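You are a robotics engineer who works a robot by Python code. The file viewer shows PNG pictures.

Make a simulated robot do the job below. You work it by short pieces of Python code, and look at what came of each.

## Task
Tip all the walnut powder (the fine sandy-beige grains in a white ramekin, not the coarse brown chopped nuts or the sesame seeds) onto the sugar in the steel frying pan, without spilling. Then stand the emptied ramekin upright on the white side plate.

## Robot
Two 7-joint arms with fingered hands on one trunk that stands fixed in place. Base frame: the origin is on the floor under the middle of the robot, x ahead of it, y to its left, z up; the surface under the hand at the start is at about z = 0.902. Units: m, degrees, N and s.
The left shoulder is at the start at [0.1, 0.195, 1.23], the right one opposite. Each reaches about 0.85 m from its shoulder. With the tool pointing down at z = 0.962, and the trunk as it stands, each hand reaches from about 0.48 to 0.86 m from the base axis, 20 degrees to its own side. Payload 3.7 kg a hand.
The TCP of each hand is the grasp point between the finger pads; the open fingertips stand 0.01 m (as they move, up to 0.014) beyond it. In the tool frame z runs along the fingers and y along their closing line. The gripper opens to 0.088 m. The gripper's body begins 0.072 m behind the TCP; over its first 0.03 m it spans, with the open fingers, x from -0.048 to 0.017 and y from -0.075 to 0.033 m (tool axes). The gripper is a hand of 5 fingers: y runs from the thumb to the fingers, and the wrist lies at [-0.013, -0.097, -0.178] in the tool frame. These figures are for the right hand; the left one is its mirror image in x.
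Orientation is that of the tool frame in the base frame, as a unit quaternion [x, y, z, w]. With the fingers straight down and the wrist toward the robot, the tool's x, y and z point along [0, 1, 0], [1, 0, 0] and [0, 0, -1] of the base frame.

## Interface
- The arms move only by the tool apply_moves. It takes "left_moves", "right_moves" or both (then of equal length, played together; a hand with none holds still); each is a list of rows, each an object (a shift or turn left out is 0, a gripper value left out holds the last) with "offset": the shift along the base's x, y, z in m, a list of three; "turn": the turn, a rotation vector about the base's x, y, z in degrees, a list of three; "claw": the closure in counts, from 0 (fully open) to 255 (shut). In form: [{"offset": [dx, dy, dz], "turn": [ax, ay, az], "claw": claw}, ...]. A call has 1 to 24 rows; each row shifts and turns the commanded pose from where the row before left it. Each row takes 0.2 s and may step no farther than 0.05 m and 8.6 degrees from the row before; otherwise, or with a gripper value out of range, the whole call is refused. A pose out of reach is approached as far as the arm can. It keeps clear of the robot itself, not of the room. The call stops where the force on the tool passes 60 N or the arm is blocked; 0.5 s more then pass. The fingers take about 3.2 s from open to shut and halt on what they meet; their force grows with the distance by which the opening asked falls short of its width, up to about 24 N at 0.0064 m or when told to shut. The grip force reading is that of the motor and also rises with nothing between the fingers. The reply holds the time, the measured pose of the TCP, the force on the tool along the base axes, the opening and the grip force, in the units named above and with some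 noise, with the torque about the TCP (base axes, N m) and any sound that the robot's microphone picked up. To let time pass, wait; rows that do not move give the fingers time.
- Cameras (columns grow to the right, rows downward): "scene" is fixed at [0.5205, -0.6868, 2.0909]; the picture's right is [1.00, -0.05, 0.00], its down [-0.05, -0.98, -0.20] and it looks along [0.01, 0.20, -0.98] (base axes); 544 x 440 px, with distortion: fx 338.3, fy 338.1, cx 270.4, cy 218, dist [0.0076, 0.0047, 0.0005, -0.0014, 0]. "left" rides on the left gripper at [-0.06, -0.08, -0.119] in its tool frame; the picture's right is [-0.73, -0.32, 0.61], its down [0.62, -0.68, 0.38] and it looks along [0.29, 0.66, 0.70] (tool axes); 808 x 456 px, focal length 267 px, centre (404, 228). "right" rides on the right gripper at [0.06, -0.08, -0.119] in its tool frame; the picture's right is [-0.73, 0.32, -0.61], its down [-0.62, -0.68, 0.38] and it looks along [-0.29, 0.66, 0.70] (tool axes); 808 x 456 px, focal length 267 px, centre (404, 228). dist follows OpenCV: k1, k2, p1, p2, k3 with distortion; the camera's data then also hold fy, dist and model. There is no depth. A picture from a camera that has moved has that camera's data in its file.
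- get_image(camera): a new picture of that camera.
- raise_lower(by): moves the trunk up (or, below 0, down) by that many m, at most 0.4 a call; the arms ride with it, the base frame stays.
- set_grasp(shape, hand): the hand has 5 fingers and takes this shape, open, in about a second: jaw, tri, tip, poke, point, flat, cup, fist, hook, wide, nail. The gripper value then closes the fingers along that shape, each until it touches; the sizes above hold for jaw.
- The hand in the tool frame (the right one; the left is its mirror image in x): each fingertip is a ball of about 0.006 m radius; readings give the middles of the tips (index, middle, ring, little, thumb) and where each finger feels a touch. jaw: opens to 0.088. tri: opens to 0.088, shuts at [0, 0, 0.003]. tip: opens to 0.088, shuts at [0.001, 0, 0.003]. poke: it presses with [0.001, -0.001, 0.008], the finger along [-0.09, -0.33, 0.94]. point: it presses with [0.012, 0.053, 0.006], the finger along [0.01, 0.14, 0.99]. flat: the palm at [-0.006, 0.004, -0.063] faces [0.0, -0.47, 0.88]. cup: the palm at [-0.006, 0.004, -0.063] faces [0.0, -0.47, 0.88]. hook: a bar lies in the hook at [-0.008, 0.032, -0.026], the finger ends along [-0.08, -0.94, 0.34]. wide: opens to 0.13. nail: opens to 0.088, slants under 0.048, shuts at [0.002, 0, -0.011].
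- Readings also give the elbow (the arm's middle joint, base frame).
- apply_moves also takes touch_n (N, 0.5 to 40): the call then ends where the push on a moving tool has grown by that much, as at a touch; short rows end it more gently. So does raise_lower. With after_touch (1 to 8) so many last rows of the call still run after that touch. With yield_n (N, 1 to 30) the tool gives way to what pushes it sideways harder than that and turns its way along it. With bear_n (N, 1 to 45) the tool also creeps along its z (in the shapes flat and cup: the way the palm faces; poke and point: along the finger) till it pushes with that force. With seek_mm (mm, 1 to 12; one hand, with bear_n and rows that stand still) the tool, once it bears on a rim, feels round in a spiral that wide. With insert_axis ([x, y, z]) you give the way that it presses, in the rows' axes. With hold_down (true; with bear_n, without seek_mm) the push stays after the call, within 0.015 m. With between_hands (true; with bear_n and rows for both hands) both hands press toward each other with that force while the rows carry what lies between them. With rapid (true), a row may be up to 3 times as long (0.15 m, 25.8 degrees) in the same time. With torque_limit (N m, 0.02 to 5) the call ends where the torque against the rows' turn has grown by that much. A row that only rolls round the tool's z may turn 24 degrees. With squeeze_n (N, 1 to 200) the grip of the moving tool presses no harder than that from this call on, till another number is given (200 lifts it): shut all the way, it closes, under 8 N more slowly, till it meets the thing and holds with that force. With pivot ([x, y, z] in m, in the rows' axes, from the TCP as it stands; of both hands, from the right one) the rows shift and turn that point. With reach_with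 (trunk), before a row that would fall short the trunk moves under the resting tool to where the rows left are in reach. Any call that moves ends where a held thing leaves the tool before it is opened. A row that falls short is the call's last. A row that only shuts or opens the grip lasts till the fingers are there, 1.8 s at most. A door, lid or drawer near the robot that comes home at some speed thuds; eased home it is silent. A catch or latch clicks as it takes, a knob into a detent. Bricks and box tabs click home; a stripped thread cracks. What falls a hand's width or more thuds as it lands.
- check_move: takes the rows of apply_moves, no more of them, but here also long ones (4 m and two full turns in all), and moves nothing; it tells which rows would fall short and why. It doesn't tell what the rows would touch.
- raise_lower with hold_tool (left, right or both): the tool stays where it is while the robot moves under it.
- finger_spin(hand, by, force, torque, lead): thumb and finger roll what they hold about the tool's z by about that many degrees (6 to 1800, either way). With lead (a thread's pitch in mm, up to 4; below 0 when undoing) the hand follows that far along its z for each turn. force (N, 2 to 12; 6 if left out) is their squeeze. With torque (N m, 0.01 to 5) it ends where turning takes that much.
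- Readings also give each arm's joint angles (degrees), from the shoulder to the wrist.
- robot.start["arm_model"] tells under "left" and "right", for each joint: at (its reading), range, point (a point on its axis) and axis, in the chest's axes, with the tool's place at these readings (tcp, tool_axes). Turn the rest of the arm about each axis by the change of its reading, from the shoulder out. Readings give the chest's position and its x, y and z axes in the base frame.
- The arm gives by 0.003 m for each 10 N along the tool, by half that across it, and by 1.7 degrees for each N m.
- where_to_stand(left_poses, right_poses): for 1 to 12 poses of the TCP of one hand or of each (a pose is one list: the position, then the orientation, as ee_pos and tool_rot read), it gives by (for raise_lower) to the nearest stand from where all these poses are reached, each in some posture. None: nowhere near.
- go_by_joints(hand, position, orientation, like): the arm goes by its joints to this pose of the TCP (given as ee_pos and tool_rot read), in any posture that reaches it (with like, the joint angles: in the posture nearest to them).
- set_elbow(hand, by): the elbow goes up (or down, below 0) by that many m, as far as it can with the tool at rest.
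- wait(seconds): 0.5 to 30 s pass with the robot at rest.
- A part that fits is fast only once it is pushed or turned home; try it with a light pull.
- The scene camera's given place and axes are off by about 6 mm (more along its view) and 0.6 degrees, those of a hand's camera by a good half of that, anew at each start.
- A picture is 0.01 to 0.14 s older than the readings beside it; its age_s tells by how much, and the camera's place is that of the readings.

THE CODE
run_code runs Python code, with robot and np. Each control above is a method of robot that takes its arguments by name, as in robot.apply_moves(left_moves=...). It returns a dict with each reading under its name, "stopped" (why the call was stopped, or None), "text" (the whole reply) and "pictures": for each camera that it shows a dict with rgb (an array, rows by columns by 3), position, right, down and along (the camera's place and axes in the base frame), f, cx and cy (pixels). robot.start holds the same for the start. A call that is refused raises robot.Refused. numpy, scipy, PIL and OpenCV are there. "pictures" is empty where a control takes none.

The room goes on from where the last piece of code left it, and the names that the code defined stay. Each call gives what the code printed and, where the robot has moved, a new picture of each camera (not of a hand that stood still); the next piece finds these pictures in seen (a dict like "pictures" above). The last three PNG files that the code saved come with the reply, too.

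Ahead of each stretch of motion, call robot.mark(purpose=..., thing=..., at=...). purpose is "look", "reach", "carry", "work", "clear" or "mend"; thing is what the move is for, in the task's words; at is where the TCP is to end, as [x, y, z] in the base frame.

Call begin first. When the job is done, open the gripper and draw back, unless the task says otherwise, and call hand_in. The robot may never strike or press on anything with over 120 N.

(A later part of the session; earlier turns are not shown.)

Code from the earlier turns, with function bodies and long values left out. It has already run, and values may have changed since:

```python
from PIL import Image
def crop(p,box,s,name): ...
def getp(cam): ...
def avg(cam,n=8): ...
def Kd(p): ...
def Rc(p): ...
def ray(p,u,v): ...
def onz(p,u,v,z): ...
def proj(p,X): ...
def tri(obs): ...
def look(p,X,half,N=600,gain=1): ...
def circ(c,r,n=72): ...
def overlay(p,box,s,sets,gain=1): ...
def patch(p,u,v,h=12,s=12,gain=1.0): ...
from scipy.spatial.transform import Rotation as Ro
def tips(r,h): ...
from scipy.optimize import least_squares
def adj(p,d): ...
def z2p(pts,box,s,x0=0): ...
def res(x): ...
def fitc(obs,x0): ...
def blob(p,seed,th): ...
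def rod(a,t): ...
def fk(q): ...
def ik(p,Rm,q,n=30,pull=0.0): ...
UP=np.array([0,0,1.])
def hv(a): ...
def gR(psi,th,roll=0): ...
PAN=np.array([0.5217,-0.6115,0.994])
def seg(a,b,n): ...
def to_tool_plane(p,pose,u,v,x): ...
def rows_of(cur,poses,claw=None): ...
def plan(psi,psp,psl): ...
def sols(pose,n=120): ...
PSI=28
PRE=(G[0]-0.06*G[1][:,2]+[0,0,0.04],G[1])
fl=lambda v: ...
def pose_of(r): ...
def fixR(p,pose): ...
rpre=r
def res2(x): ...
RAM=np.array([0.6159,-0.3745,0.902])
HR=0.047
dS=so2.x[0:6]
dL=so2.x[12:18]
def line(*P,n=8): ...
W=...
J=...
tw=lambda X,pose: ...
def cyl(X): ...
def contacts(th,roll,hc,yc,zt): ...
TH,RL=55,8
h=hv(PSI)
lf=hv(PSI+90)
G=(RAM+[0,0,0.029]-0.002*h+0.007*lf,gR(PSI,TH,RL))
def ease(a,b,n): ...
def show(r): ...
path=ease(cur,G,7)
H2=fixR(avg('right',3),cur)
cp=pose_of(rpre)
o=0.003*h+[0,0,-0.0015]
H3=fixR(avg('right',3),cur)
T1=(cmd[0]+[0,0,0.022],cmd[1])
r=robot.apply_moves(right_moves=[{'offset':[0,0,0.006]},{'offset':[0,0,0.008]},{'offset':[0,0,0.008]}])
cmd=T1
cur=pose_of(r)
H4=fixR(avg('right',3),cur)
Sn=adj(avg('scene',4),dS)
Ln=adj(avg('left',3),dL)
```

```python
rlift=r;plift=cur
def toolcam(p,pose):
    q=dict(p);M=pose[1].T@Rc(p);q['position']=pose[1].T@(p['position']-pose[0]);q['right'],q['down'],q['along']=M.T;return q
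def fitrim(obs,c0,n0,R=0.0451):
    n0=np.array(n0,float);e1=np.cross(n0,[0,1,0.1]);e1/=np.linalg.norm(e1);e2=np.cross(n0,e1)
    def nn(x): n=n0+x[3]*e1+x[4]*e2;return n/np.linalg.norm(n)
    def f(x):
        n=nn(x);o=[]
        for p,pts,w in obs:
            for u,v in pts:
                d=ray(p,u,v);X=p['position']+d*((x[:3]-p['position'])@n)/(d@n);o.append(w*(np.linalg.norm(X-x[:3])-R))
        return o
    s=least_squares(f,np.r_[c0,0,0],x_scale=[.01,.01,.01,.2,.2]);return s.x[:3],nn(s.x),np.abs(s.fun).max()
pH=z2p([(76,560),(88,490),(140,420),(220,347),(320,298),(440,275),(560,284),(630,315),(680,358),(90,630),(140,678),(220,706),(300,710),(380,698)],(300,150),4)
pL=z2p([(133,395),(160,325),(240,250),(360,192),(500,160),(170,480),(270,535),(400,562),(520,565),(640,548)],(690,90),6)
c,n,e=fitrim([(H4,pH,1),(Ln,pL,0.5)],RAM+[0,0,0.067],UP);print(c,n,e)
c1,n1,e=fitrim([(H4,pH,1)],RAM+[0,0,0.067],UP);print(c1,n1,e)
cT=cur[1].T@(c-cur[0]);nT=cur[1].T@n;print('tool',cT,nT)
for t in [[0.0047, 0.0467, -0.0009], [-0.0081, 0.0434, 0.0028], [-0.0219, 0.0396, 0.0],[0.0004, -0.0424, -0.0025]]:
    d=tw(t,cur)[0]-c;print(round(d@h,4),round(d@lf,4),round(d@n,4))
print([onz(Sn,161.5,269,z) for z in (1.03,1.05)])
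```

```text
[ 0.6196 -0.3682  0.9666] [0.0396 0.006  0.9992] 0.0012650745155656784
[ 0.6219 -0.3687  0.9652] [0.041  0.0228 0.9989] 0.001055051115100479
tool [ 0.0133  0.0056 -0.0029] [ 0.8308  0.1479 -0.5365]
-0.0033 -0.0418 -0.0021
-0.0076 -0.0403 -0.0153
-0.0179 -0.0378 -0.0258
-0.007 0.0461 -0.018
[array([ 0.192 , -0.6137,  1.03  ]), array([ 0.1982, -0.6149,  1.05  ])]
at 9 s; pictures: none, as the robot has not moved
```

```python
def setram(cT_,nT_):
    global MT,lipT,cT,nT
    cT,nT=cT_,nT_
    d=plift[1].T@h;d=d-nT*(d@nT);d/=np.linalg.norm(d);MT=np.stack([d,np.cross(nT,d),nT],1);lipT=cT+0.045*d
setram(cT,nT)
def lippose(v):
    Rt=rod(UP,np.radians(v[3]))@rod(np.array([0,1.,0]),np.radians(v[4]))@rod(np.array([1.,0,0]),np.radians(v[5] if len(v)>5 else 0))@MT.T
    return (np.array(v[:3])-Rt@lipT,Rt)
def lipstate(pose):
    e=Ro.from_matrix(pose[1]@MT).as_euler('ZYX',degrees=True);return np.r_[tw(lipT,pose)[0],e]
print(lipstate(cmd))
for pull in (0,0.05,0.2):
    q=np.array(rpre['right_joint angles'])
    for p_ in seg(PRE,G,14): q,e=ik(*p_,q,pull=pull)
    print(pull,np.round(q))
HANDLE=line(np.array([0.395,-0.613,0.99]),np.array([0.32,-0.613,1.015]),np.array([0.25,-0.613,1.04]),np.array([0.21,-0.614,1.05]),n=10)
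PRIM=circ(PAN+[0,0,0.003],0.127,60)
def clear(pose,el,wr):
    s=np.linspace(0,1,21);F=wr+(el-wr)*s[:,None];rad=np.interp(s,[0,0.15,0.22,0.5,0.7,1],[.05,.05,.075,.07,.055,.06])
    dh=(np.linalg.norm(F[:,None]-HANDLE,axis=2).min(1)-rad-0.018).min()
    dp=(np.linalg.norm(F[:,None]-PRIM,axis=2).min(1)-rad).min()
    dg=(F[:14,2]-rad[:14]-0.947).min()
    cam=tw([0.063,-0.087,-0.127],pose)[0];dc=np.linalg.norm(PRIM-cam,axis=1).min()-0.025
    Hn=tw(np.vstack([line(*J[k]) for k in J]),pose)
    rb=tw(cT-HR*nT+circ([0,0,0],0.045,24)@MT.T,pose)
    dr=np.linalg.norm(np.vstack([Hn,rb])[:,None]-PRIM,axis=2).min()-0.007
    return np.array([dh,dp,dg,dc,dr,rb[:,2].min()])
from scipy.interpolate import PchipInterpolator
def spline(keys):
    t=np.array([k[0] for k in keys],float);V=np.array([k[1] for k in keys],float)
    f=PchipInterpolator(np.r_[t[0]-1,t,t[-1]+1],np.vstack([V[0],V,V[-1]]));return f(np.arange(t[0]+1,t[-1]+1))
v0=lipstate(cmd)
carry=spline([(0,v0),(5,[v0[0]-0.005,v0[1]-0.03,1.06,22,0,0]),(9,[0.60,-0.50,1.085,12,2,0]),(15,[0.512,-0.610,1.065,8,15,0])])
pour=spline([(0,carry[-1]),(6,[0.510,-0.613,1.035,16,42,0]),(16,[0.511,-0.615,1.02,27,70,0]),(26,[0.514,-0.616,1.015,38,100,0]),(36,[0.52,-0.613,1.03,45,135,0])])
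np.set_printoptions(precision=3)
def sim(vs,q,pull=0,step=2):
    for i,v in enumerate(vs):
        p_=lippose(v);q,e=ik(*p_,q,pull=pull);f=fk(q)
        if i%step==0 or i==len(vs)-1: print(np.round(v[3:5]),np.round(q).astype(int),round(e,3),f[2][3],f[2][5],clear(p_,f[2][3],f[2][5]))
    return q
sim(np.vstack([carry,pour]),np.array(rlift['right_joint angles']))
```

```text
[ 0.6591 -0.3472  0.9649 28.134   2.1834  0.5497]
0 [ 11.  50. -14. 109.  -7. -47. 124.]
0.05 [  9.  46.  -9. 109.  -6. -46. 118.]
0.2 [  8.  35.   0. 109.  -2. -45. 101.]
[28.  2.] [ 12  52 -13 112  -3 -50 122] 0.0 [ 0.139 -0.454  1.023] [ 0.427 -0.344  1.038] [0.099 0.095 0.013 0.167 0.067 0.926]
[25.  1.] [ 13  55 -10 117   0 -56 122] 0.0 [ 0.143 -0.465  1.038] [ 0.424 -0.345  1.08 ] [0.086 0.104 0.042 0.184 0.054 0.973]
[22.  0.] [ 15  58  -7 120   4 -62 122] 0.0 [ 0.147 -0.475  1.054] [ 0.421 -0.349  1.117] [0.075 0.116 0.068 0.201 0.053 1.013]
[17.  1.] [  6  64   3 121   7 -63 125] 0.0 [ 0.122 -0.494  1.082] [ 0.405 -0.382  1.136] [0.073 0.12  0.092 0.19  0.028 1.03 ]
[12.  2.] [-11  66  23 120  12 -60 124] 0.0 [ 0.081 -0.503  1.102] [ 0.378 -0.431  1.149] [0.077 0.127 0.109 0.176 0.034 1.038]
[10.  6.] [-22  62  38 118  19 -59 114] 0.0 [ 0.048 -0.498  1.1  ] [ 0.35  -0.472  1.158] [0.064 0.137 0.112 0.17  0.042 1.033]
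[ 9. 12.] [-29  60  48 116  27 -59 103] 0.0 [ 0.024 -0.494  1.103] [ 0.325 -0.508  1.169] [0.055 0.146 0.119 0.168 0.05  1.024]
[ 8. 15.] [-32  59  52 115  30 -60  98] 0.0 [ 0.015 -0.493  1.106] [ 0.315 -0.523  1.173] [0.051 0.152 0.123 0.167 0.042 1.02 ]
[10. 20.] [-34  62  53 113  34 -62  94] 0.0 [ 0.022 -0.5    1.121] [ 0.323 -0.528  1.183] [0.056 0.157 0.135 0.168 0.043 1.014]
[13. 32.] [-37  69  55 110  40 -68  86] 0.0 [ 0.041 -0.513  1.149] [ 0.345 -0.534  1.202] [0.067 0.162 0.159 0.167 0.043 1.005]
[16. 42.] [-38  74  55 106  44 -72  79] 0.0 [ 0.063 -0.522  1.173] [ 0.369 -0.536  1.215] [0.079 0.163 0.177 0.165 0.043 1.   ]
[18. 48.] [-39  78  55 103  46 -75  74] 0.0 [ 0.079 -0.526  1.188] [ 0.386 -0.535  1.222] [0.09  0.164 0.188 0.163 0.045 0.999]
[21. 54.] [-40  82  54 101  47 -77  71] 0.0 [ 0.094 -0.528  1.201] [ 0.401 -0.534  1.227] [0.1   0.165 0.197 0.159 0.046 0.999]
[23. 59.] [-41  85  54  99  48 -78  67] 0.0 [ 0.107 -0.528  1.212] [ 0.416 -0.531  1.23 ] [0.109 0.165 0.204 0.155 0.048 1.   ]
[25. 65.] [-42  88  53  97  49 -80  64] 0.0 [ 0.121 -0.528  1.223] [ 0.43  -0.527  1.232] [0.119 0.166 0.208 0.151 0.05  1.002]
[27. 70.] [-43  91  52  96  49 -81  61] 0.0 [ 0.136 -0.527  1.234] [ 0.445 -0.522  1.232] [0.128 0.167 0.211 0.145 0.052 1.004]
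[29. 76.] [-44  95  51  94  49 -83  58] 0.0 [ 0.152 -0.525  1.245] [ 0.46  -0.514  1.232] [0.138 0.167 0.213 0.138 0.055 1.007]
[32. 82.] [-45  98  50  92  49 -84  55] 0.0 [ 0.168 -0.521  1.254] [ 0.475 -0.505  1.229] [0.146 0.166 0.214 0.129 0.058 1.01 ]
[34. 88.] [-46 101  48  91  49 -85  53] 0.0 [ 0.184 -0.517  1.263] [ 0.489 -0.495  1.224] [0.155 0.164 0.212 0.12  0.061 1.014]
[36. 94.] [-47 105  47  90  48 -87  50] 0.0 [ 0.2   -0.511  1.27 ] [ 0.503 -0.483  1.217] [0.164 0.16  0.208 0.11  0.064 1.018]
[ 38. 100.] [-49 108  46  89  47 -88  48] 0.0 [ 0.218 -0.504  1.277] [ 0.517 -0.47   1.207] [0.173 0.155 0.203 0.099 0.068 1.023]
[ 40. 108.] [-51 113  44  87  46 -90  46] 0.0 [ 0.24  -0.494  1.283] [ 0.533 -0.454  1.195] [0.183 0.148 0.195 0.087 0.075 1.031]
[ 42. 117.] [-53 118  42  85  45 -93  43] 0.0 [ 0.264 -0.48   1.288] [ 0.549 -0.435  1.177] [0.192 0.138 0.18  0.075 0.084 1.042]
[ 43. 126.] [-56 122  39  84  44 -96  41] 0.0 [ 0.286 -0.466  1.289] [ 0.562 -0.418  1.158] [0.196 0.126 0.161 0.064 0.092 1.052]
[ 45. 132.] [-58 125  38  82  42 -97  39] 0.0 [ 0.302 -0.455  1.288] [ 0.569 -0.406  1.142] [0.198 0.117 0.145 0.056 0.083 1.06 ]
[ 45. 135.] [-58 127  37  82  42 -98  38] 0.0 [ 0.307 -0.451  1.287] [ 0.571 -0.402  1.135] [0.199 0.114 0.138 0.054 0.079 1.063]
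at 9 s; pictures: none, as the robot has not moved
```

```python
def go(poses,purpose,thing,**kw):
    global cmd,cur,r
    rows=rows_of(cmd,poses)
    print('max step',max(np.linalg.norm(a['offset']) for a in rows),max(np.linalg.norm(a['turn']) for a in rows))
    ck=robot.check_move(right_moves=rows)['text'].split('\n')[0];print(ck)
    assert ck.startswith('every row')
    robot.mark(purpose=purpose,thing=thing,at=fl(poses[-1][0]))
    r=robot.apply_moves(right_moves=rows,**kw);show(r);cmd=poses[-1];cur=pose_of(r)
def pics(box=(200,190,340,320)):
    global Hn,Sn
    Hn=fixR(getp('right'),cur);Sn=adj(getp('scene'),dS)
    rimW=tw(cT+circ([0,0,0],0.0451)@MT.T,cur)
    Image.fromarray(overlay(Hn,(220,130,560,456),3,[rimW,tips(r,'right')],1.2)).save('a.png')
    Image.fromarray(overlay(Sn,box,7,[rimW,tips(r,'right')],1.1)).save('b.png')
    print('lip',lipstate(cur))
go([lippose(v) for v in carry],"carry","white ramekin of walnut powder");pics()
```

```text
max step 0.039828127839595544 3.1281990620508835
every row is in reach
stopped: None
time_s: 12.1
right_ee_pos: [0.4606, -0.6134, 1.0661]
right_tool_rot: [0.924, 0.107, 0.364, 0.035]
right_ft_force: [0.3, -0.1, -2.3]
right_wrist_torque: [-0.01, 0.01, -0.02]
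right_opening: 0.0826
right_finger_force: 14.9
right_shape: wide
right_fingertips: [[0.0045, 0.0518, 0.0003], [-0.0101, 0.0478, 0.003], [-0.0244, 0.045, 0.0012], [-0.0357, 0.0441, -0.0142], [-0.0015, -0.0472, 0.0021]]
right_touch: [[0.0053, 0.0477, -0.0002], [-0.009, 0.044, 0.0026], [-0.0225, 0.0405, 0.0016], -, [-0.001, -0.0416, -0.0019]]
right_joint angles: [-29.4, 58.4, 51.1, 114.5, 29.9, -60.5, 96.3]
right_elbow: [0.0168, -0.4913, 1.1006]
right joints allow a turn about the tool's z of: [110.0, -50.0]
trunk travel left (down, up): [-0.249, 0.166]
chest position: [0.0798, -0.0003, 1.2347]
lip [ 0.512 -0.61   1.066  8.239 14.71   0.114]
at 12 s; pictures: scene, right, a.png, b.png
```

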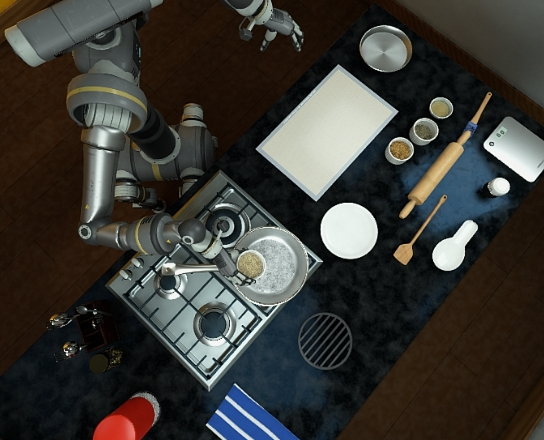

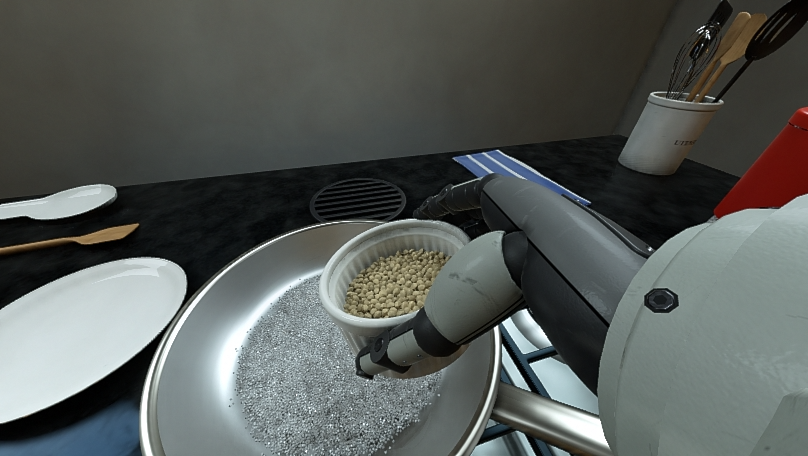

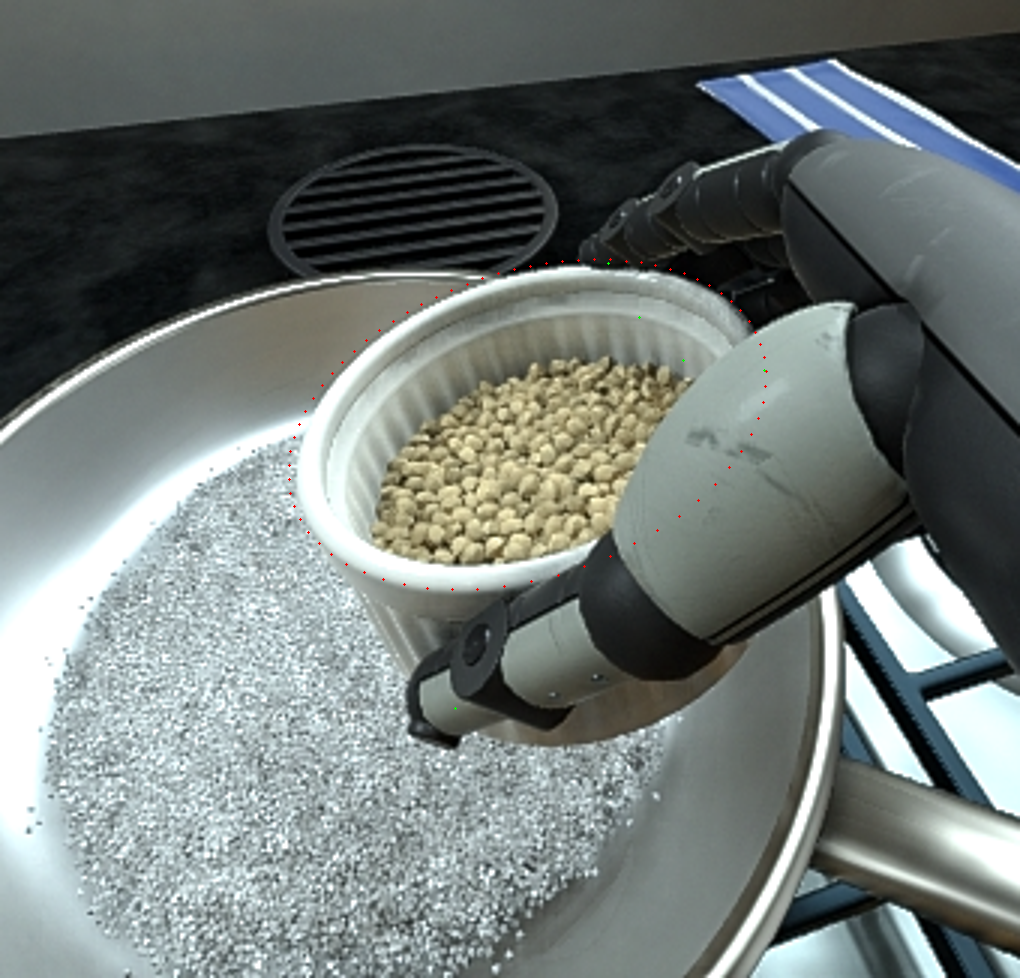

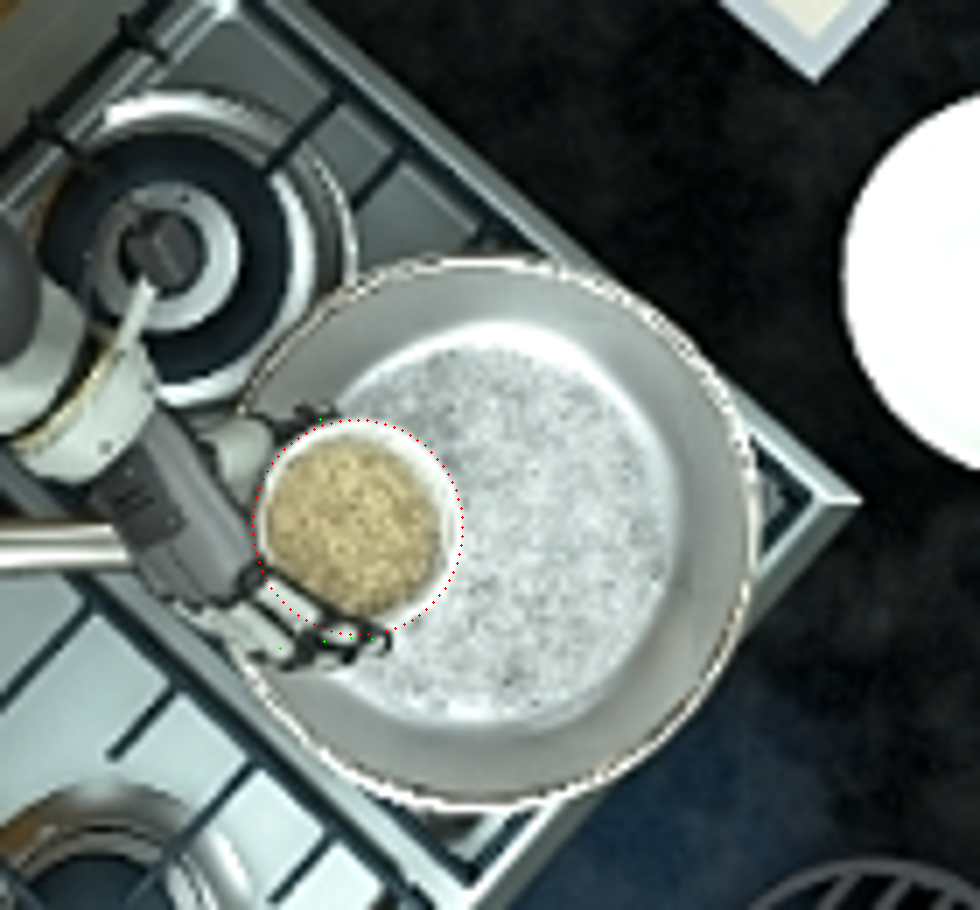

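```python
go([lippose(v) for v in pour[:18]],"work","walnut powder onto the sugar in the frying pan");pics()
```

```text
max step 0.0027206119754112396 6.262393852280477
every row is in reach
stopped: None
time_s: 16.2
right_ee_pos: [0.4875, -0.625, 1.0627]
right_tool_rot: [0.936, 0.311, -0.148, 0.073]
right_ft_force: [0.1, 0.1, -3.2]
right_wrist_torque: [0.04, -0.05, -0.02]
right_opening: 0.0835
right_finger_force: 15.1
right_shape: wide
right_fingertips: [[0.0054, 0.0522, -0.0004], [-0.0094, 0.0465, 0.0042], [-0.0244, 0.045, 0.0012], [-0.0357, 0.0441, -0.0142], [-0.0003, -0.0476, 0.0025]]
right_touch: [[0.0051, 0.0481, -0.001], [-0.008, 0.0445, 0.0042], [-0.0222, 0.0417, 0.0012], -, [0.0004, -0.0424, -0.0024]]
right_joint angles: [-38.9, 95.4, 45.1, 93.7, 50.1, -82.1, 58.9]
right_elbow: [0.1521, -0.5252, 1.2472]
right joints allow a turn about the tool's z of: [110.0, -130.0]
trunk travel left (down, up): [-0.249, 0.166]
chest position: [0.0796, -0.0002, 1.2352]
lip [ 0.511 -0.616  1.018 28.533 75.759 -0.506]
at 16 s; pictures: scene, right, a.png, b.png
```

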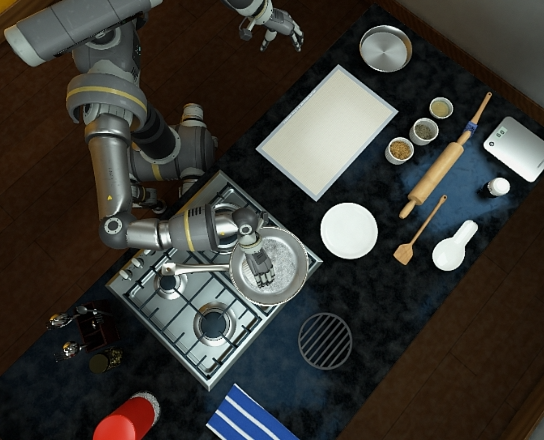

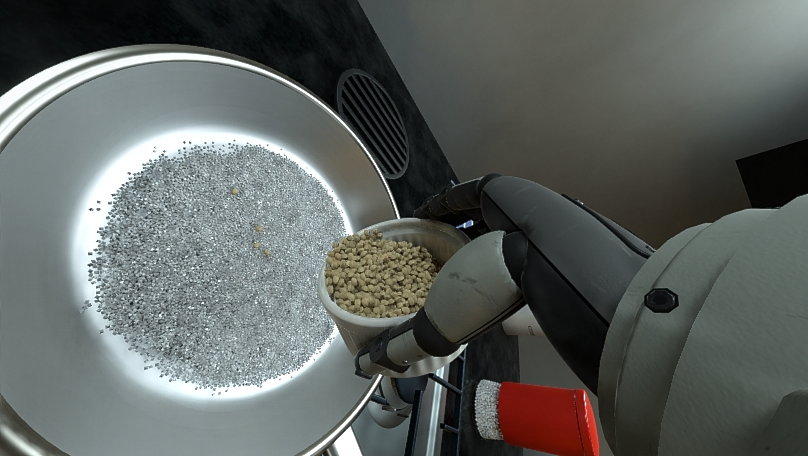

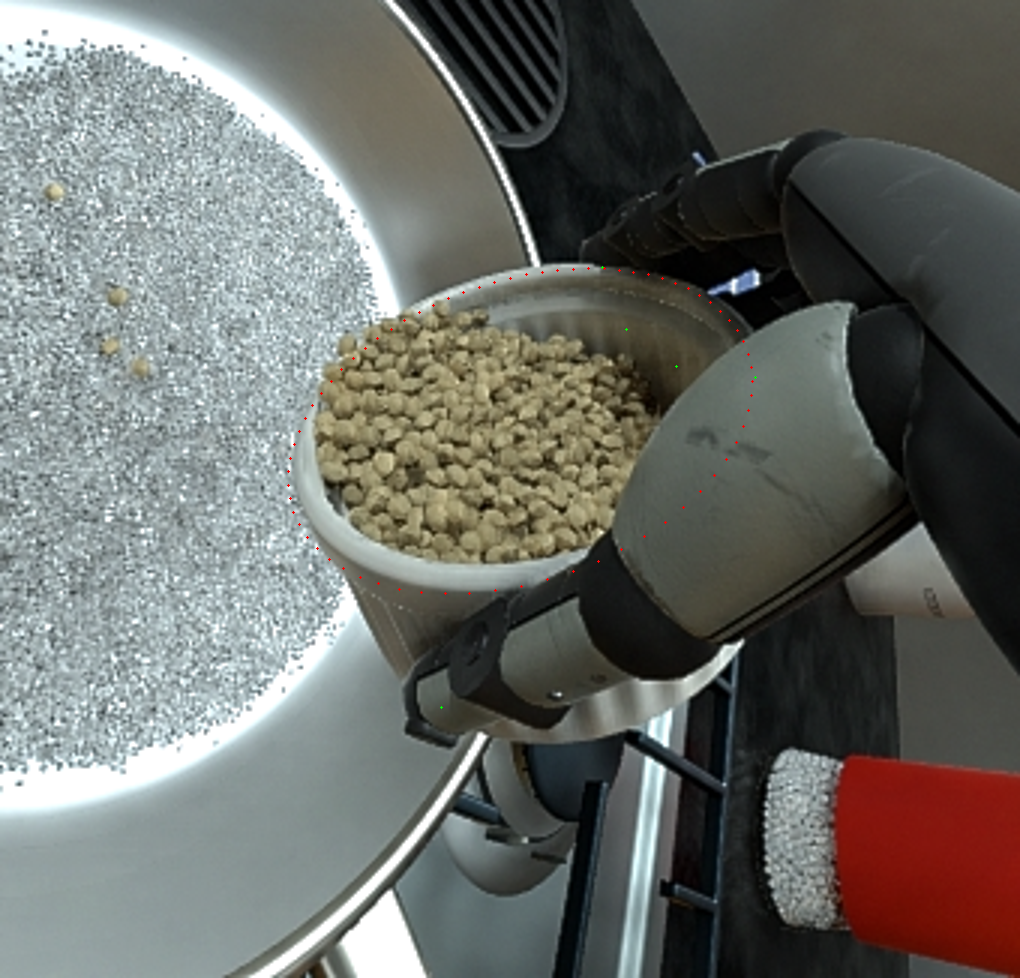

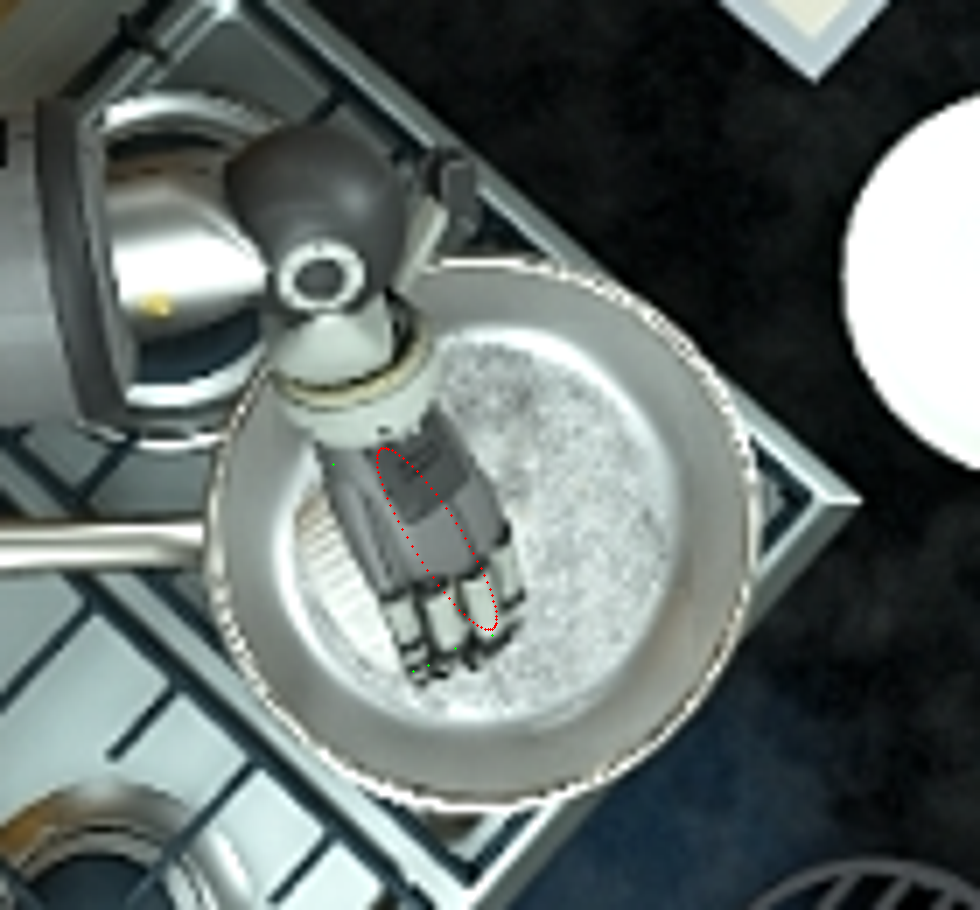

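```python
pour2=spline([(0,pour[17]),(11,[0.513,-0.617,1.012,38,102,0]),(24,[0.519,-0.613,1.025,46,135,0])])
sim(pour2,np.array(r['right_joint angles']),step=6)
go([lippose(v) for v in pour2],"work","walnut powder onto the sugar in the frying pan");pics()
```

```text
[29. 76.] [-39  95  45  94  50 -82  58] 0.0 [ 0.153 -0.524  1.248] [ 0.461 -0.514  1.231] [0.14  0.168 0.214 0.137 0.055 1.007]
[34. 90.] [-43 104  42  90  50 -85  53] 0.0 [ 0.193 -0.513  1.273] [ 0.496 -0.49   1.219] [0.164 0.163 0.211 0.114 0.061 1.014]
[ 40. 108.] [-48 114  38  87  48 -89  48] 0.0 [ 0.242 -0.491  1.292] [ 0.532 -0.455  1.191] [0.186 0.147 0.194 0.083 0.071 1.027]
[ 44. 127.] [-54 124  34  84  46 -94  43] 0.0 [ 0.292 -0.46   1.298] [ 0.56  -0.415  1.15 ] [0.196 0.12  0.153 0.059 0.087 1.049]
[ 46. 135.] [-56 128  32  83  44 -96  41] 0.0 [ 0.31  -0.447  1.296] [ 0.566 -0.401  1.13 ] [0.199 0.109 0.133 0.05  0.075 1.058]
max step 0.0037595295983869686 3.478928326963225
every row is in reach
stopped: None
time_s: 23.4
right_ee_pos: [0.5336, -0.5922, 1.0696]
right_tool_rot: [0.685, 0.372, -0.579, 0.239]
right_ft_force: [-0.3, 0.3, -1.4]
right_wrist_torque: [0.02, -0.02, 0.01]
right_opening: 0.0835
right_finger_force: 14.6
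right_shape: wide
right_fingertips: [[0.0054, 0.0522, -0.0004], [-0.0094, 0.0465, 0.0042], [-0.0229, 0.0443, 0.001], [-0.0357, 0.0441, -0.0142], [-0.0019, -0.0472, 0.0009]]
right_touch: [[0.0062, 0.0475, -0.0022], [-0.0077, 0.0441, 0.0026], [-0.022, 0.0421, 0.0011], -, [0.0003, -0.0419, -0.0009]]
right_joint angles: [-55.5, 129.0, 30.4, 82.9, 45.3, -95.4, 41.4]
right_elbow: [0.3099, -0.4429, 1.2993]
right joints allow a turn about the tool's z of: [50.0, -90.0]
trunk travel left (down, up): [-0.249, 0.166]
chest position: [0.0798, 0.0005, 1.2325]
lip [   0.518   -0.613    1.025 -134.239   45.041  179.73 ]
at 23 s; pictures: scene, right, a.png, b.png
```

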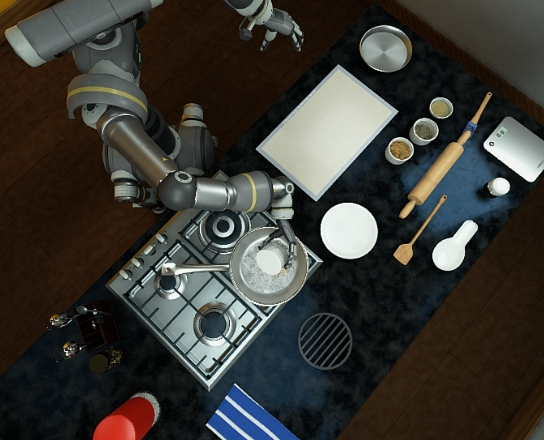

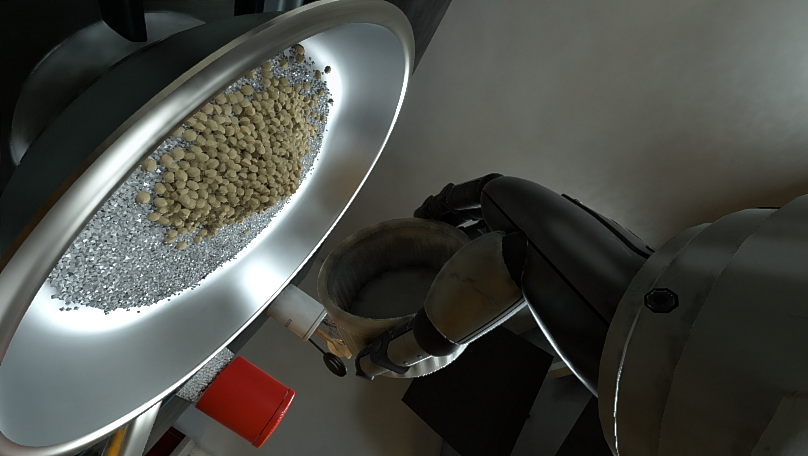

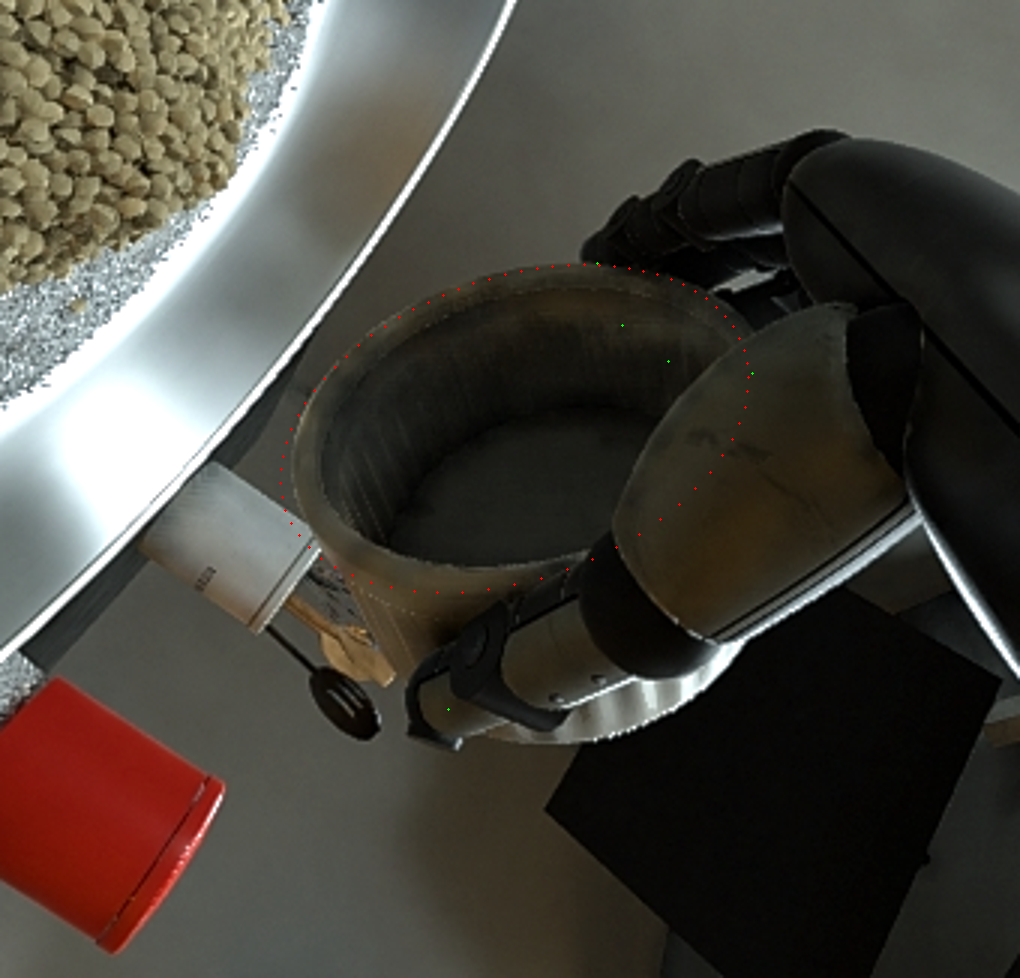

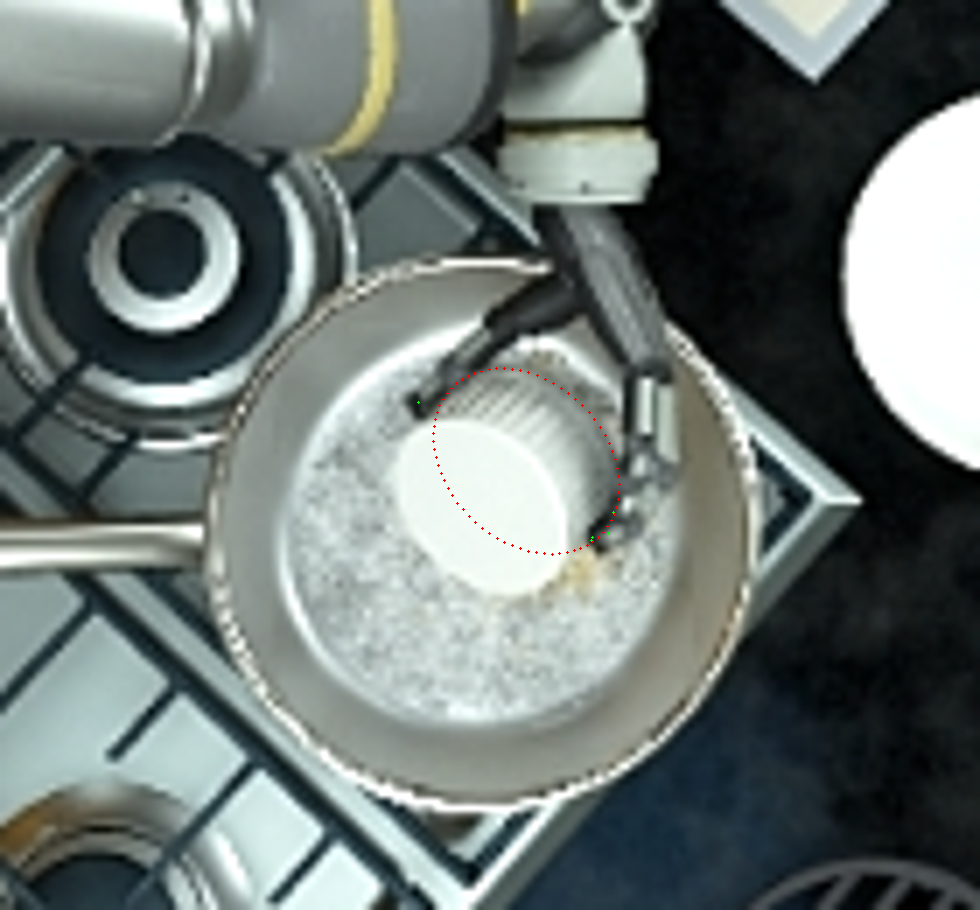

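```python
Ha=fixR(avg('right',8),cur)
g=dict(Ha);g['rgb']=255*(np.clip(Ha['rgb']/110,0,1))**0.7
Image.fromarray(overlay(g,(305,200,485,340),6,[])).save('a.png')
SH=np.array([0.1008,-0.1947,1.23])
def upright(cx,cy,zb,psi): return [*(np.array([cx,cy,zb+0.0465])+0.045*hv(psi)),psi,0,0]
qn=np.array(r['right_joint angles'])
def back(psl,cx,cy):
    e=upright(cx,cy,0.925,psl)
    return spline([(0,pour2[-1]),(6,[0.535,-0.605,1.05,36,100,0]),(13,[0.62,-0.57,1.075,16,54,0]),(19,[0.755,-0.525,1.055,psl+9,17,0]),(24,[e[0]-0.003,e[1],0.995,psl,0,0])]),e
for psl in (0,-10,-20,-30):
    vs,e=back(psl,0.801,-0.495);print('psl',psl)
    q=qn.copy()
    for v in list(vs)+[e,upright(0.801,-0.495,0.909,psl)]:
        p_=lippose(v);q,er=ik(*p_,q)
    f=fk(q);print(np.round(q),er,f[2][3],f[2][5],np.linalg.norm(f[2][5]-SH),clear(p_,f[2][3],f[2][5]))
vs,e=back(-15,0.801,-0.495);sim(np.vstack([vs,e,upright(0.801,-0.495,0.909,-15)]),qn)
```

```text
psl 0
[-66. 139.  48.  60.  20. -52. 172.] 0.2163543193777619 [ 0.362 -0.398  1.276] [ 0.654 -0.378  1.177] 0.5849564369201741 [0.257 0.157 0.18  0.158 0.103 0.909]
psl -10
[-66. 145.  44.  54.  32. -59. 172.] 0.21253211914392256 [ 0.383 -0.367  1.279] [ 0.675 -0.353  1.182] 0.5976025392290861 [0.286 0.177 0.185 0.18  0.106 0.909]
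psl -20
[-66. 147.  41.  47.  45. -64. 172.] 0.22122124172553292 [ 0.387 -0.36   1.279] [ 0.684 -0.376  1.197] 0.6117415539132058 [0.288 0.181 0.196 0.2   0.113 0.909]
psl -30
[-66. 147.  41.  62.  46. -78. 172.] 0.3233539530535853 [ 0.386 -0.362  1.279] [ 0.663 -0.318  1.149] 0.5807774083415864 [0.289 0.173 0.152 0.219 0.12  0.909]
[ 46. 133.] [-55 128  31  83  46 -95  42] 0.0 [ 0.309 -0.447  1.301] [ 0.566 -0.403  1.137] [0.201 0.114 0.14  0.054 0.079 1.059]
[ 43. 122.] [-51 124  34  84  49 -93  43] 0.0 [ 0.286 -0.462  1.307] [ 0.563 -0.421  1.178] [0.21  0.144 0.181 0.081 0.102 1.06 ]
[ 38. 107.] [-46 118  39  84  53 -90  46] 0.0 [ 0.255 -0.481  1.308] [ 0.551 -0.447  1.225] [0.216 0.177 0.225 0.12  0.102 1.059]
[34. 94.] [-43 113  42  84  56 -88  51] 0.0 [ 0.232 -0.493  1.304] [ 0.536 -0.469  1.255] [0.204 0.197 0.246 0.151 0.105 1.057]
[28. 81.] [-41 110  46  84  59 -85  58] 0.0 [ 0.22  -0.499  1.299] [ 0.527 -0.483  1.276] [0.196 0.21  0.26  0.179 0.11  1.056]
[22. 67.] [-42 108  49  84  60 -81  70] 0.0 [ 0.212 -0.503  1.293] [ 0.52  -0.488  1.283] [0.189 0.215 0.264 0.2   0.103 1.053]
[16. 54.] [-44 107  50  86  59 -77  84] 0.0 [ 0.21  -0.505  1.287] [ 0.517 -0.482  1.275] [0.183 0.207 0.256 0.21  0.069 1.047]
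[ 8. 41.] [-48 109  51  88  54 -71 105] 0.0 [ 0.223 -0.501  1.285] [ 0.527 -0.461  1.249] [0.183 0.189 0.237 0.208 0.033 1.037]
[ 0. 28.] [-56 116  52  86  47 -68 130] 0.0 [ 0.259 -0.484  1.283] [ 0.554 -0.426  1.211] [0.193 0.162 0.207 0.202 0.037 1.023]
[-6. 17.] [-64 124  53  80  40 -67 149] 0.0 [ 0.304 -0.457  1.272] [ 0.588 -0.394  1.17 ] [0.207 0.138 0.173 0.2   0.039 1.01 ]
[-11.   8.] [-66 140  38  67  44 -60 171] 0.006 [ 0.364 -0.396  1.272] [ 0.63  -0.367  1.119] [0.238 0.122 0.122 0.195 0.061 0.984]
[-14.   1.] [-66 147  39  53  42 -61 172] 0.133 [ 0.387 -0.36   1.279] [ 0.676 -0.35   1.17 ] [0.286 0.172 0.173 0.199 0.097 0.953]
[-15.   0.] [-66 147  41  50  40 -61 172] 0.191 [ 0.387 -0.359  1.28 ] [ 0.681 -0.359  1.186] [0.29  0.18  0.188 0.194 0.106 0.925]
[-15.   0.] [-66 147  42  50  39 -61 172] 0.213 [ 0.387 -0.359  1.28 ] [ 0.682 -0.358  1.188] [0.291 0.182 0.19  0.19  0.109 0.909]
at 23 s; pictures: a.png
```

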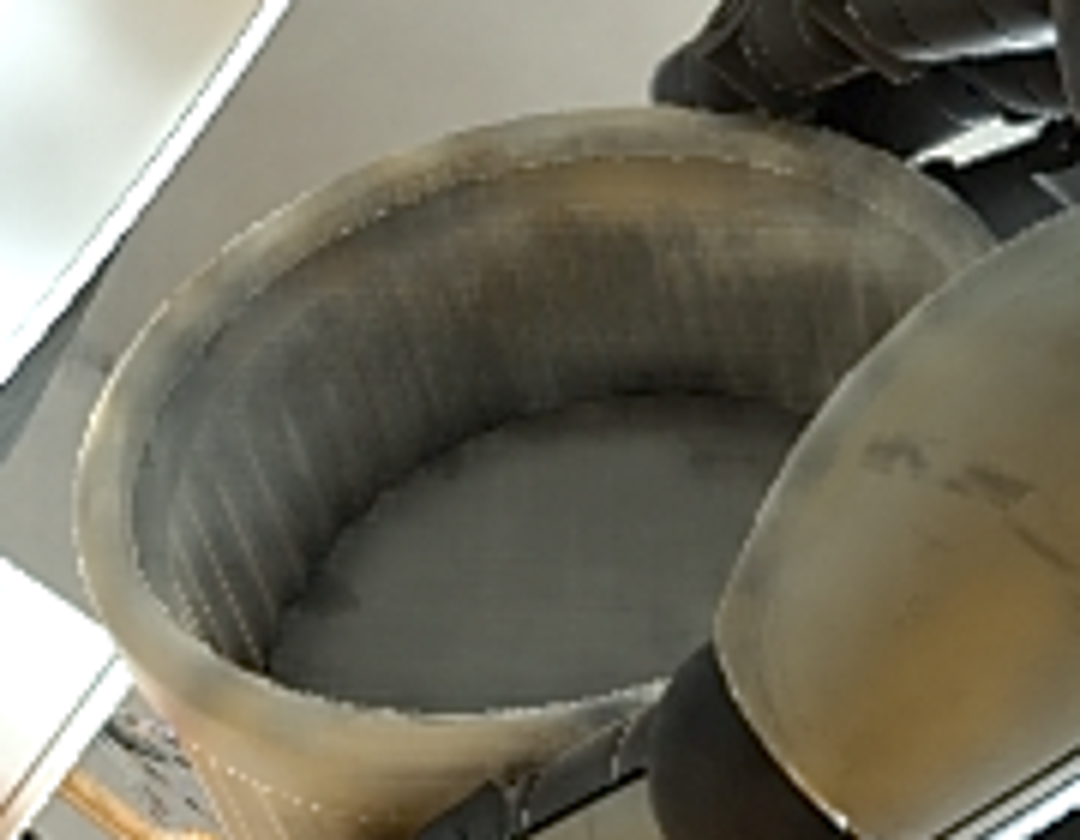

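```python
def back2(psl,cx,cy,xm):
    e=upright(cx,cy,0.925,psl)
    return spline([(0,pour2[-1]),(6,[0.521,-0.61,1.04,36,100,0]),(12,[0.521+0.3*(xm-0.521),-0.605,1.06,22,58,0]),(18,[xm,-0.59,1.075,10,17,0]),(22,[0.63,-0.555,1.085,4,3,0]),(27,[0.77,-0.515,1.075,psl+3,0,0]),(30,[e[0]-0.015,e[1]-0.002,1.04,psl,0,0]),(35,e)])
for xm in (0.52,0.55):
    vs=back2(-10,0.801,-0.495,xm);print('xm',xm)
    al=np.vstack([vs,upright(0.801,-0.495,0.907,-10)])
    sim(al,qn,step=3)
    sel=[0,2,4,6,8,10,12,14,16,18,19,20,21,22,23,24,25,26,27,28,30,32,34,35]
    print(robot.check_move(right_moves=rows_of(cmd,[lippose(al[i]) for i in sel]))['text'])
```

```text
xm 0.52
[ 46. 133.] [-55 128  31  83  46 -95  42] 0.0 [ 0.308 -0.447  1.3  ] [ 0.566 -0.403  1.136] [0.201 0.113 0.139 0.053 0.079 1.058]
[ 40. 115.] [-48 120  36  85  50 -91  45] 0.0 [ 0.267 -0.475  1.306] [ 0.552 -0.436  1.196] [0.208 0.156 0.199 0.092 0.093 1.053]
[34. 93.] [-40 109  41  88  53 -88  51] 0.0 [ 0.212 -0.504  1.293] [ 0.515 -0.477  1.245] [0.189 0.187 0.235 0.139 0.086 1.046]
[27. 72.] [-34  96  45  94  52 -86  60] 0.0 [ 0.154 -0.524  1.256] [ 0.463 -0.51   1.266] [0.152 0.196 0.242 0.176 0.08  1.039]
[20. 51.] [-29  81  50 102  48 -81  70] 0.0 [ 0.099 -0.527  1.197] [ 0.402 -0.526  1.258] [0.112 0.186 0.21  0.195 0.073 1.033]
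[14. 29.] [-26  66  51 112  39 -72  83] 0.0 [ 0.05  -0.509  1.128] [ 0.345 -0.523  1.219] [0.07  0.169 0.154 0.189 0.061 1.029]
[ 8. 12.] [-22  58  46 117  27 -64  99] 0.0 [ 0.035 -0.488  1.085] [ 0.329 -0.499  1.178] [0.059 0.152 0.112 0.177 0.055 1.032]
[4. 3.] [  4  68   9 109  11 -64 126] 0.0 [ 0.119 -0.506  1.11 ] [ 0.421 -0.456  1.153] [0.065 0.102 0.114 0.166 0.035 1.038]
[-3.  1.] [ 39  54 -18  95  -2 -72 126] 0.0 [ 0.224 -0.46   1.068] [ 0.519 -0.405  1.14 ] [0.077 0.074 0.087 0.174 0.031 1.034]
[-8.  0.] [ 55  40 -27  74 -14 -71 127] 0.0 [ 0.307 -0.396  1.061] [ 0.608 -0.369  1.124] [0.142 0.076 0.076 0.201 0.071 1.02 ]
[-10.   0.] [ 61  31 -30  56 -21 -63 133] 0.0 [ 0.345 -0.355  1.067] [ 0.653 -0.357  1.082] [0.186 0.079 0.057 0.201 0.096 0.978]
[-10.   0.] [ 62  28 -32  44 -26 -56 140] 0.0 [ 0.356 -0.334  1.065] [ 0.662 -0.356  1.034] [0.207 0.074 0.02  0.186 0.102 0.93 ]
[-10.   0.] [ 63  26 -33  38 -28 -53 144] 0.0 [ 0.361 -0.325  1.065] [ 0.663 -0.356  1.011] [0.213 0.072 0.003 0.179 0.107 0.907]
every row is in reach
right fingertips at the last pose, as now bent (base frame): [[0.79, -0.541, 0.952], [0.787, -0.537, 0.937], [0.777, -0.534, 0.927], [0.758, -0.531, 0.924], [0.806, -0.445, 0.931]]
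xm 0.55
[ 46. 133.] [-55 128  31  83  46 -95  42] 0.0 [ 0.308 -0.447  1.3  ] [ 0.566 -0.403  1.136] [0.201 0.113 0.139 0.053 0.079 1.058]
[ 40. 115.] [-48 120  36  85  50 -92  45] 0.0 [ 0.266 -0.475  1.306] [ 0.552 -0.436  1.196] [0.207 0.156 0.199 0.092 0.093 1.053]
[34. 93.] [-41 109  41  88  53 -88  51] 0.0 [ 0.212 -0.503  1.293] [ 0.516 -0.477  1.245] [0.189 0.187 0.235 0.139 0.086 1.046]
[27. 72.] [-34  97  45  93  53 -85  60] 0.0 [ 0.159 -0.522  1.26 ] [ 0.468 -0.51   1.266] [0.155 0.196 0.243 0.176 0.084 1.039]
[20. 51.] [-30  84  49 100  49 -79  72] 0.0 [ 0.108 -0.528  1.208] [ 0.413 -0.526  1.258] [0.119 0.186 0.216 0.195 0.08  1.033]
[14. 29.] [-28  71  49 109  40 -69  88] 0.0 [ 0.064 -0.517  1.15 ] [ 0.365 -0.523  1.219] [0.076 0.164 0.167 0.189 0.073 1.029]
[ 8. 12.] [-24  66  41 113  26 -61 107] 0.0 [ 0.056 -0.507  1.121] [ 0.359 -0.499  1.178] [0.061 0.141 0.132 0.175 0.068 1.032]
[4. 3.] [ -1  80   5 109  13 -61 140] 0.0 [ 0.12  -0.523  1.172] [ 0.421 -0.456  1.153] [0.085 0.113 0.136 0.166 0.035 1.038]
[-3.  1.] [ 44  61 -29  96   2 -73 134] 0.0 [ 0.22  -0.479  1.1  ] [ 0.517 -0.405  1.14 ] [0.067 0.08  0.103 0.174 0.031 1.034]
[-8.  0.] [ 58  44 -35  74  -9 -72 132] 0.0 [ 0.306 -0.412  1.08 ] [ 0.608 -0.369  1.124] [0.131 0.077 0.085 0.201 0.071 1.02 ]
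[-10.   0.] [ 63  34 -39  56 -16 -64 137] 0.0 [ 0.344 -0.367  1.08 ] [ 0.653 -0.357  1.082] [0.177 0.078 0.06  0.201 0.096 0.978]
[-10.   0.] [ 64  30 -41  44 -20 -57 144] 0.0 [ 0.356 -0.343  1.074] [ 0.662 -0.356  1.034] [0.2   0.072 0.022 0.186 0.102 0.93 ]
[-10.   0.] [ 64  28 -42  38 -23 -54 147] 0.0 [ 0.361 -0.332  1.072] [ 0.663 -0.356  1.011] [0.21  0.071 0.005 0.179 0.107 0.907]
every row is in reach
right fingertips at the last pose, as now bent (base frame): [[0.79, -0.541, 0.952], [0.786, -0.537, 0.937], [0.777, -0.534, 0.927], [0.757, -0.531, 0.924], [0.806, -0.445, 0.931]]
at 23 s; pictures: scene
```

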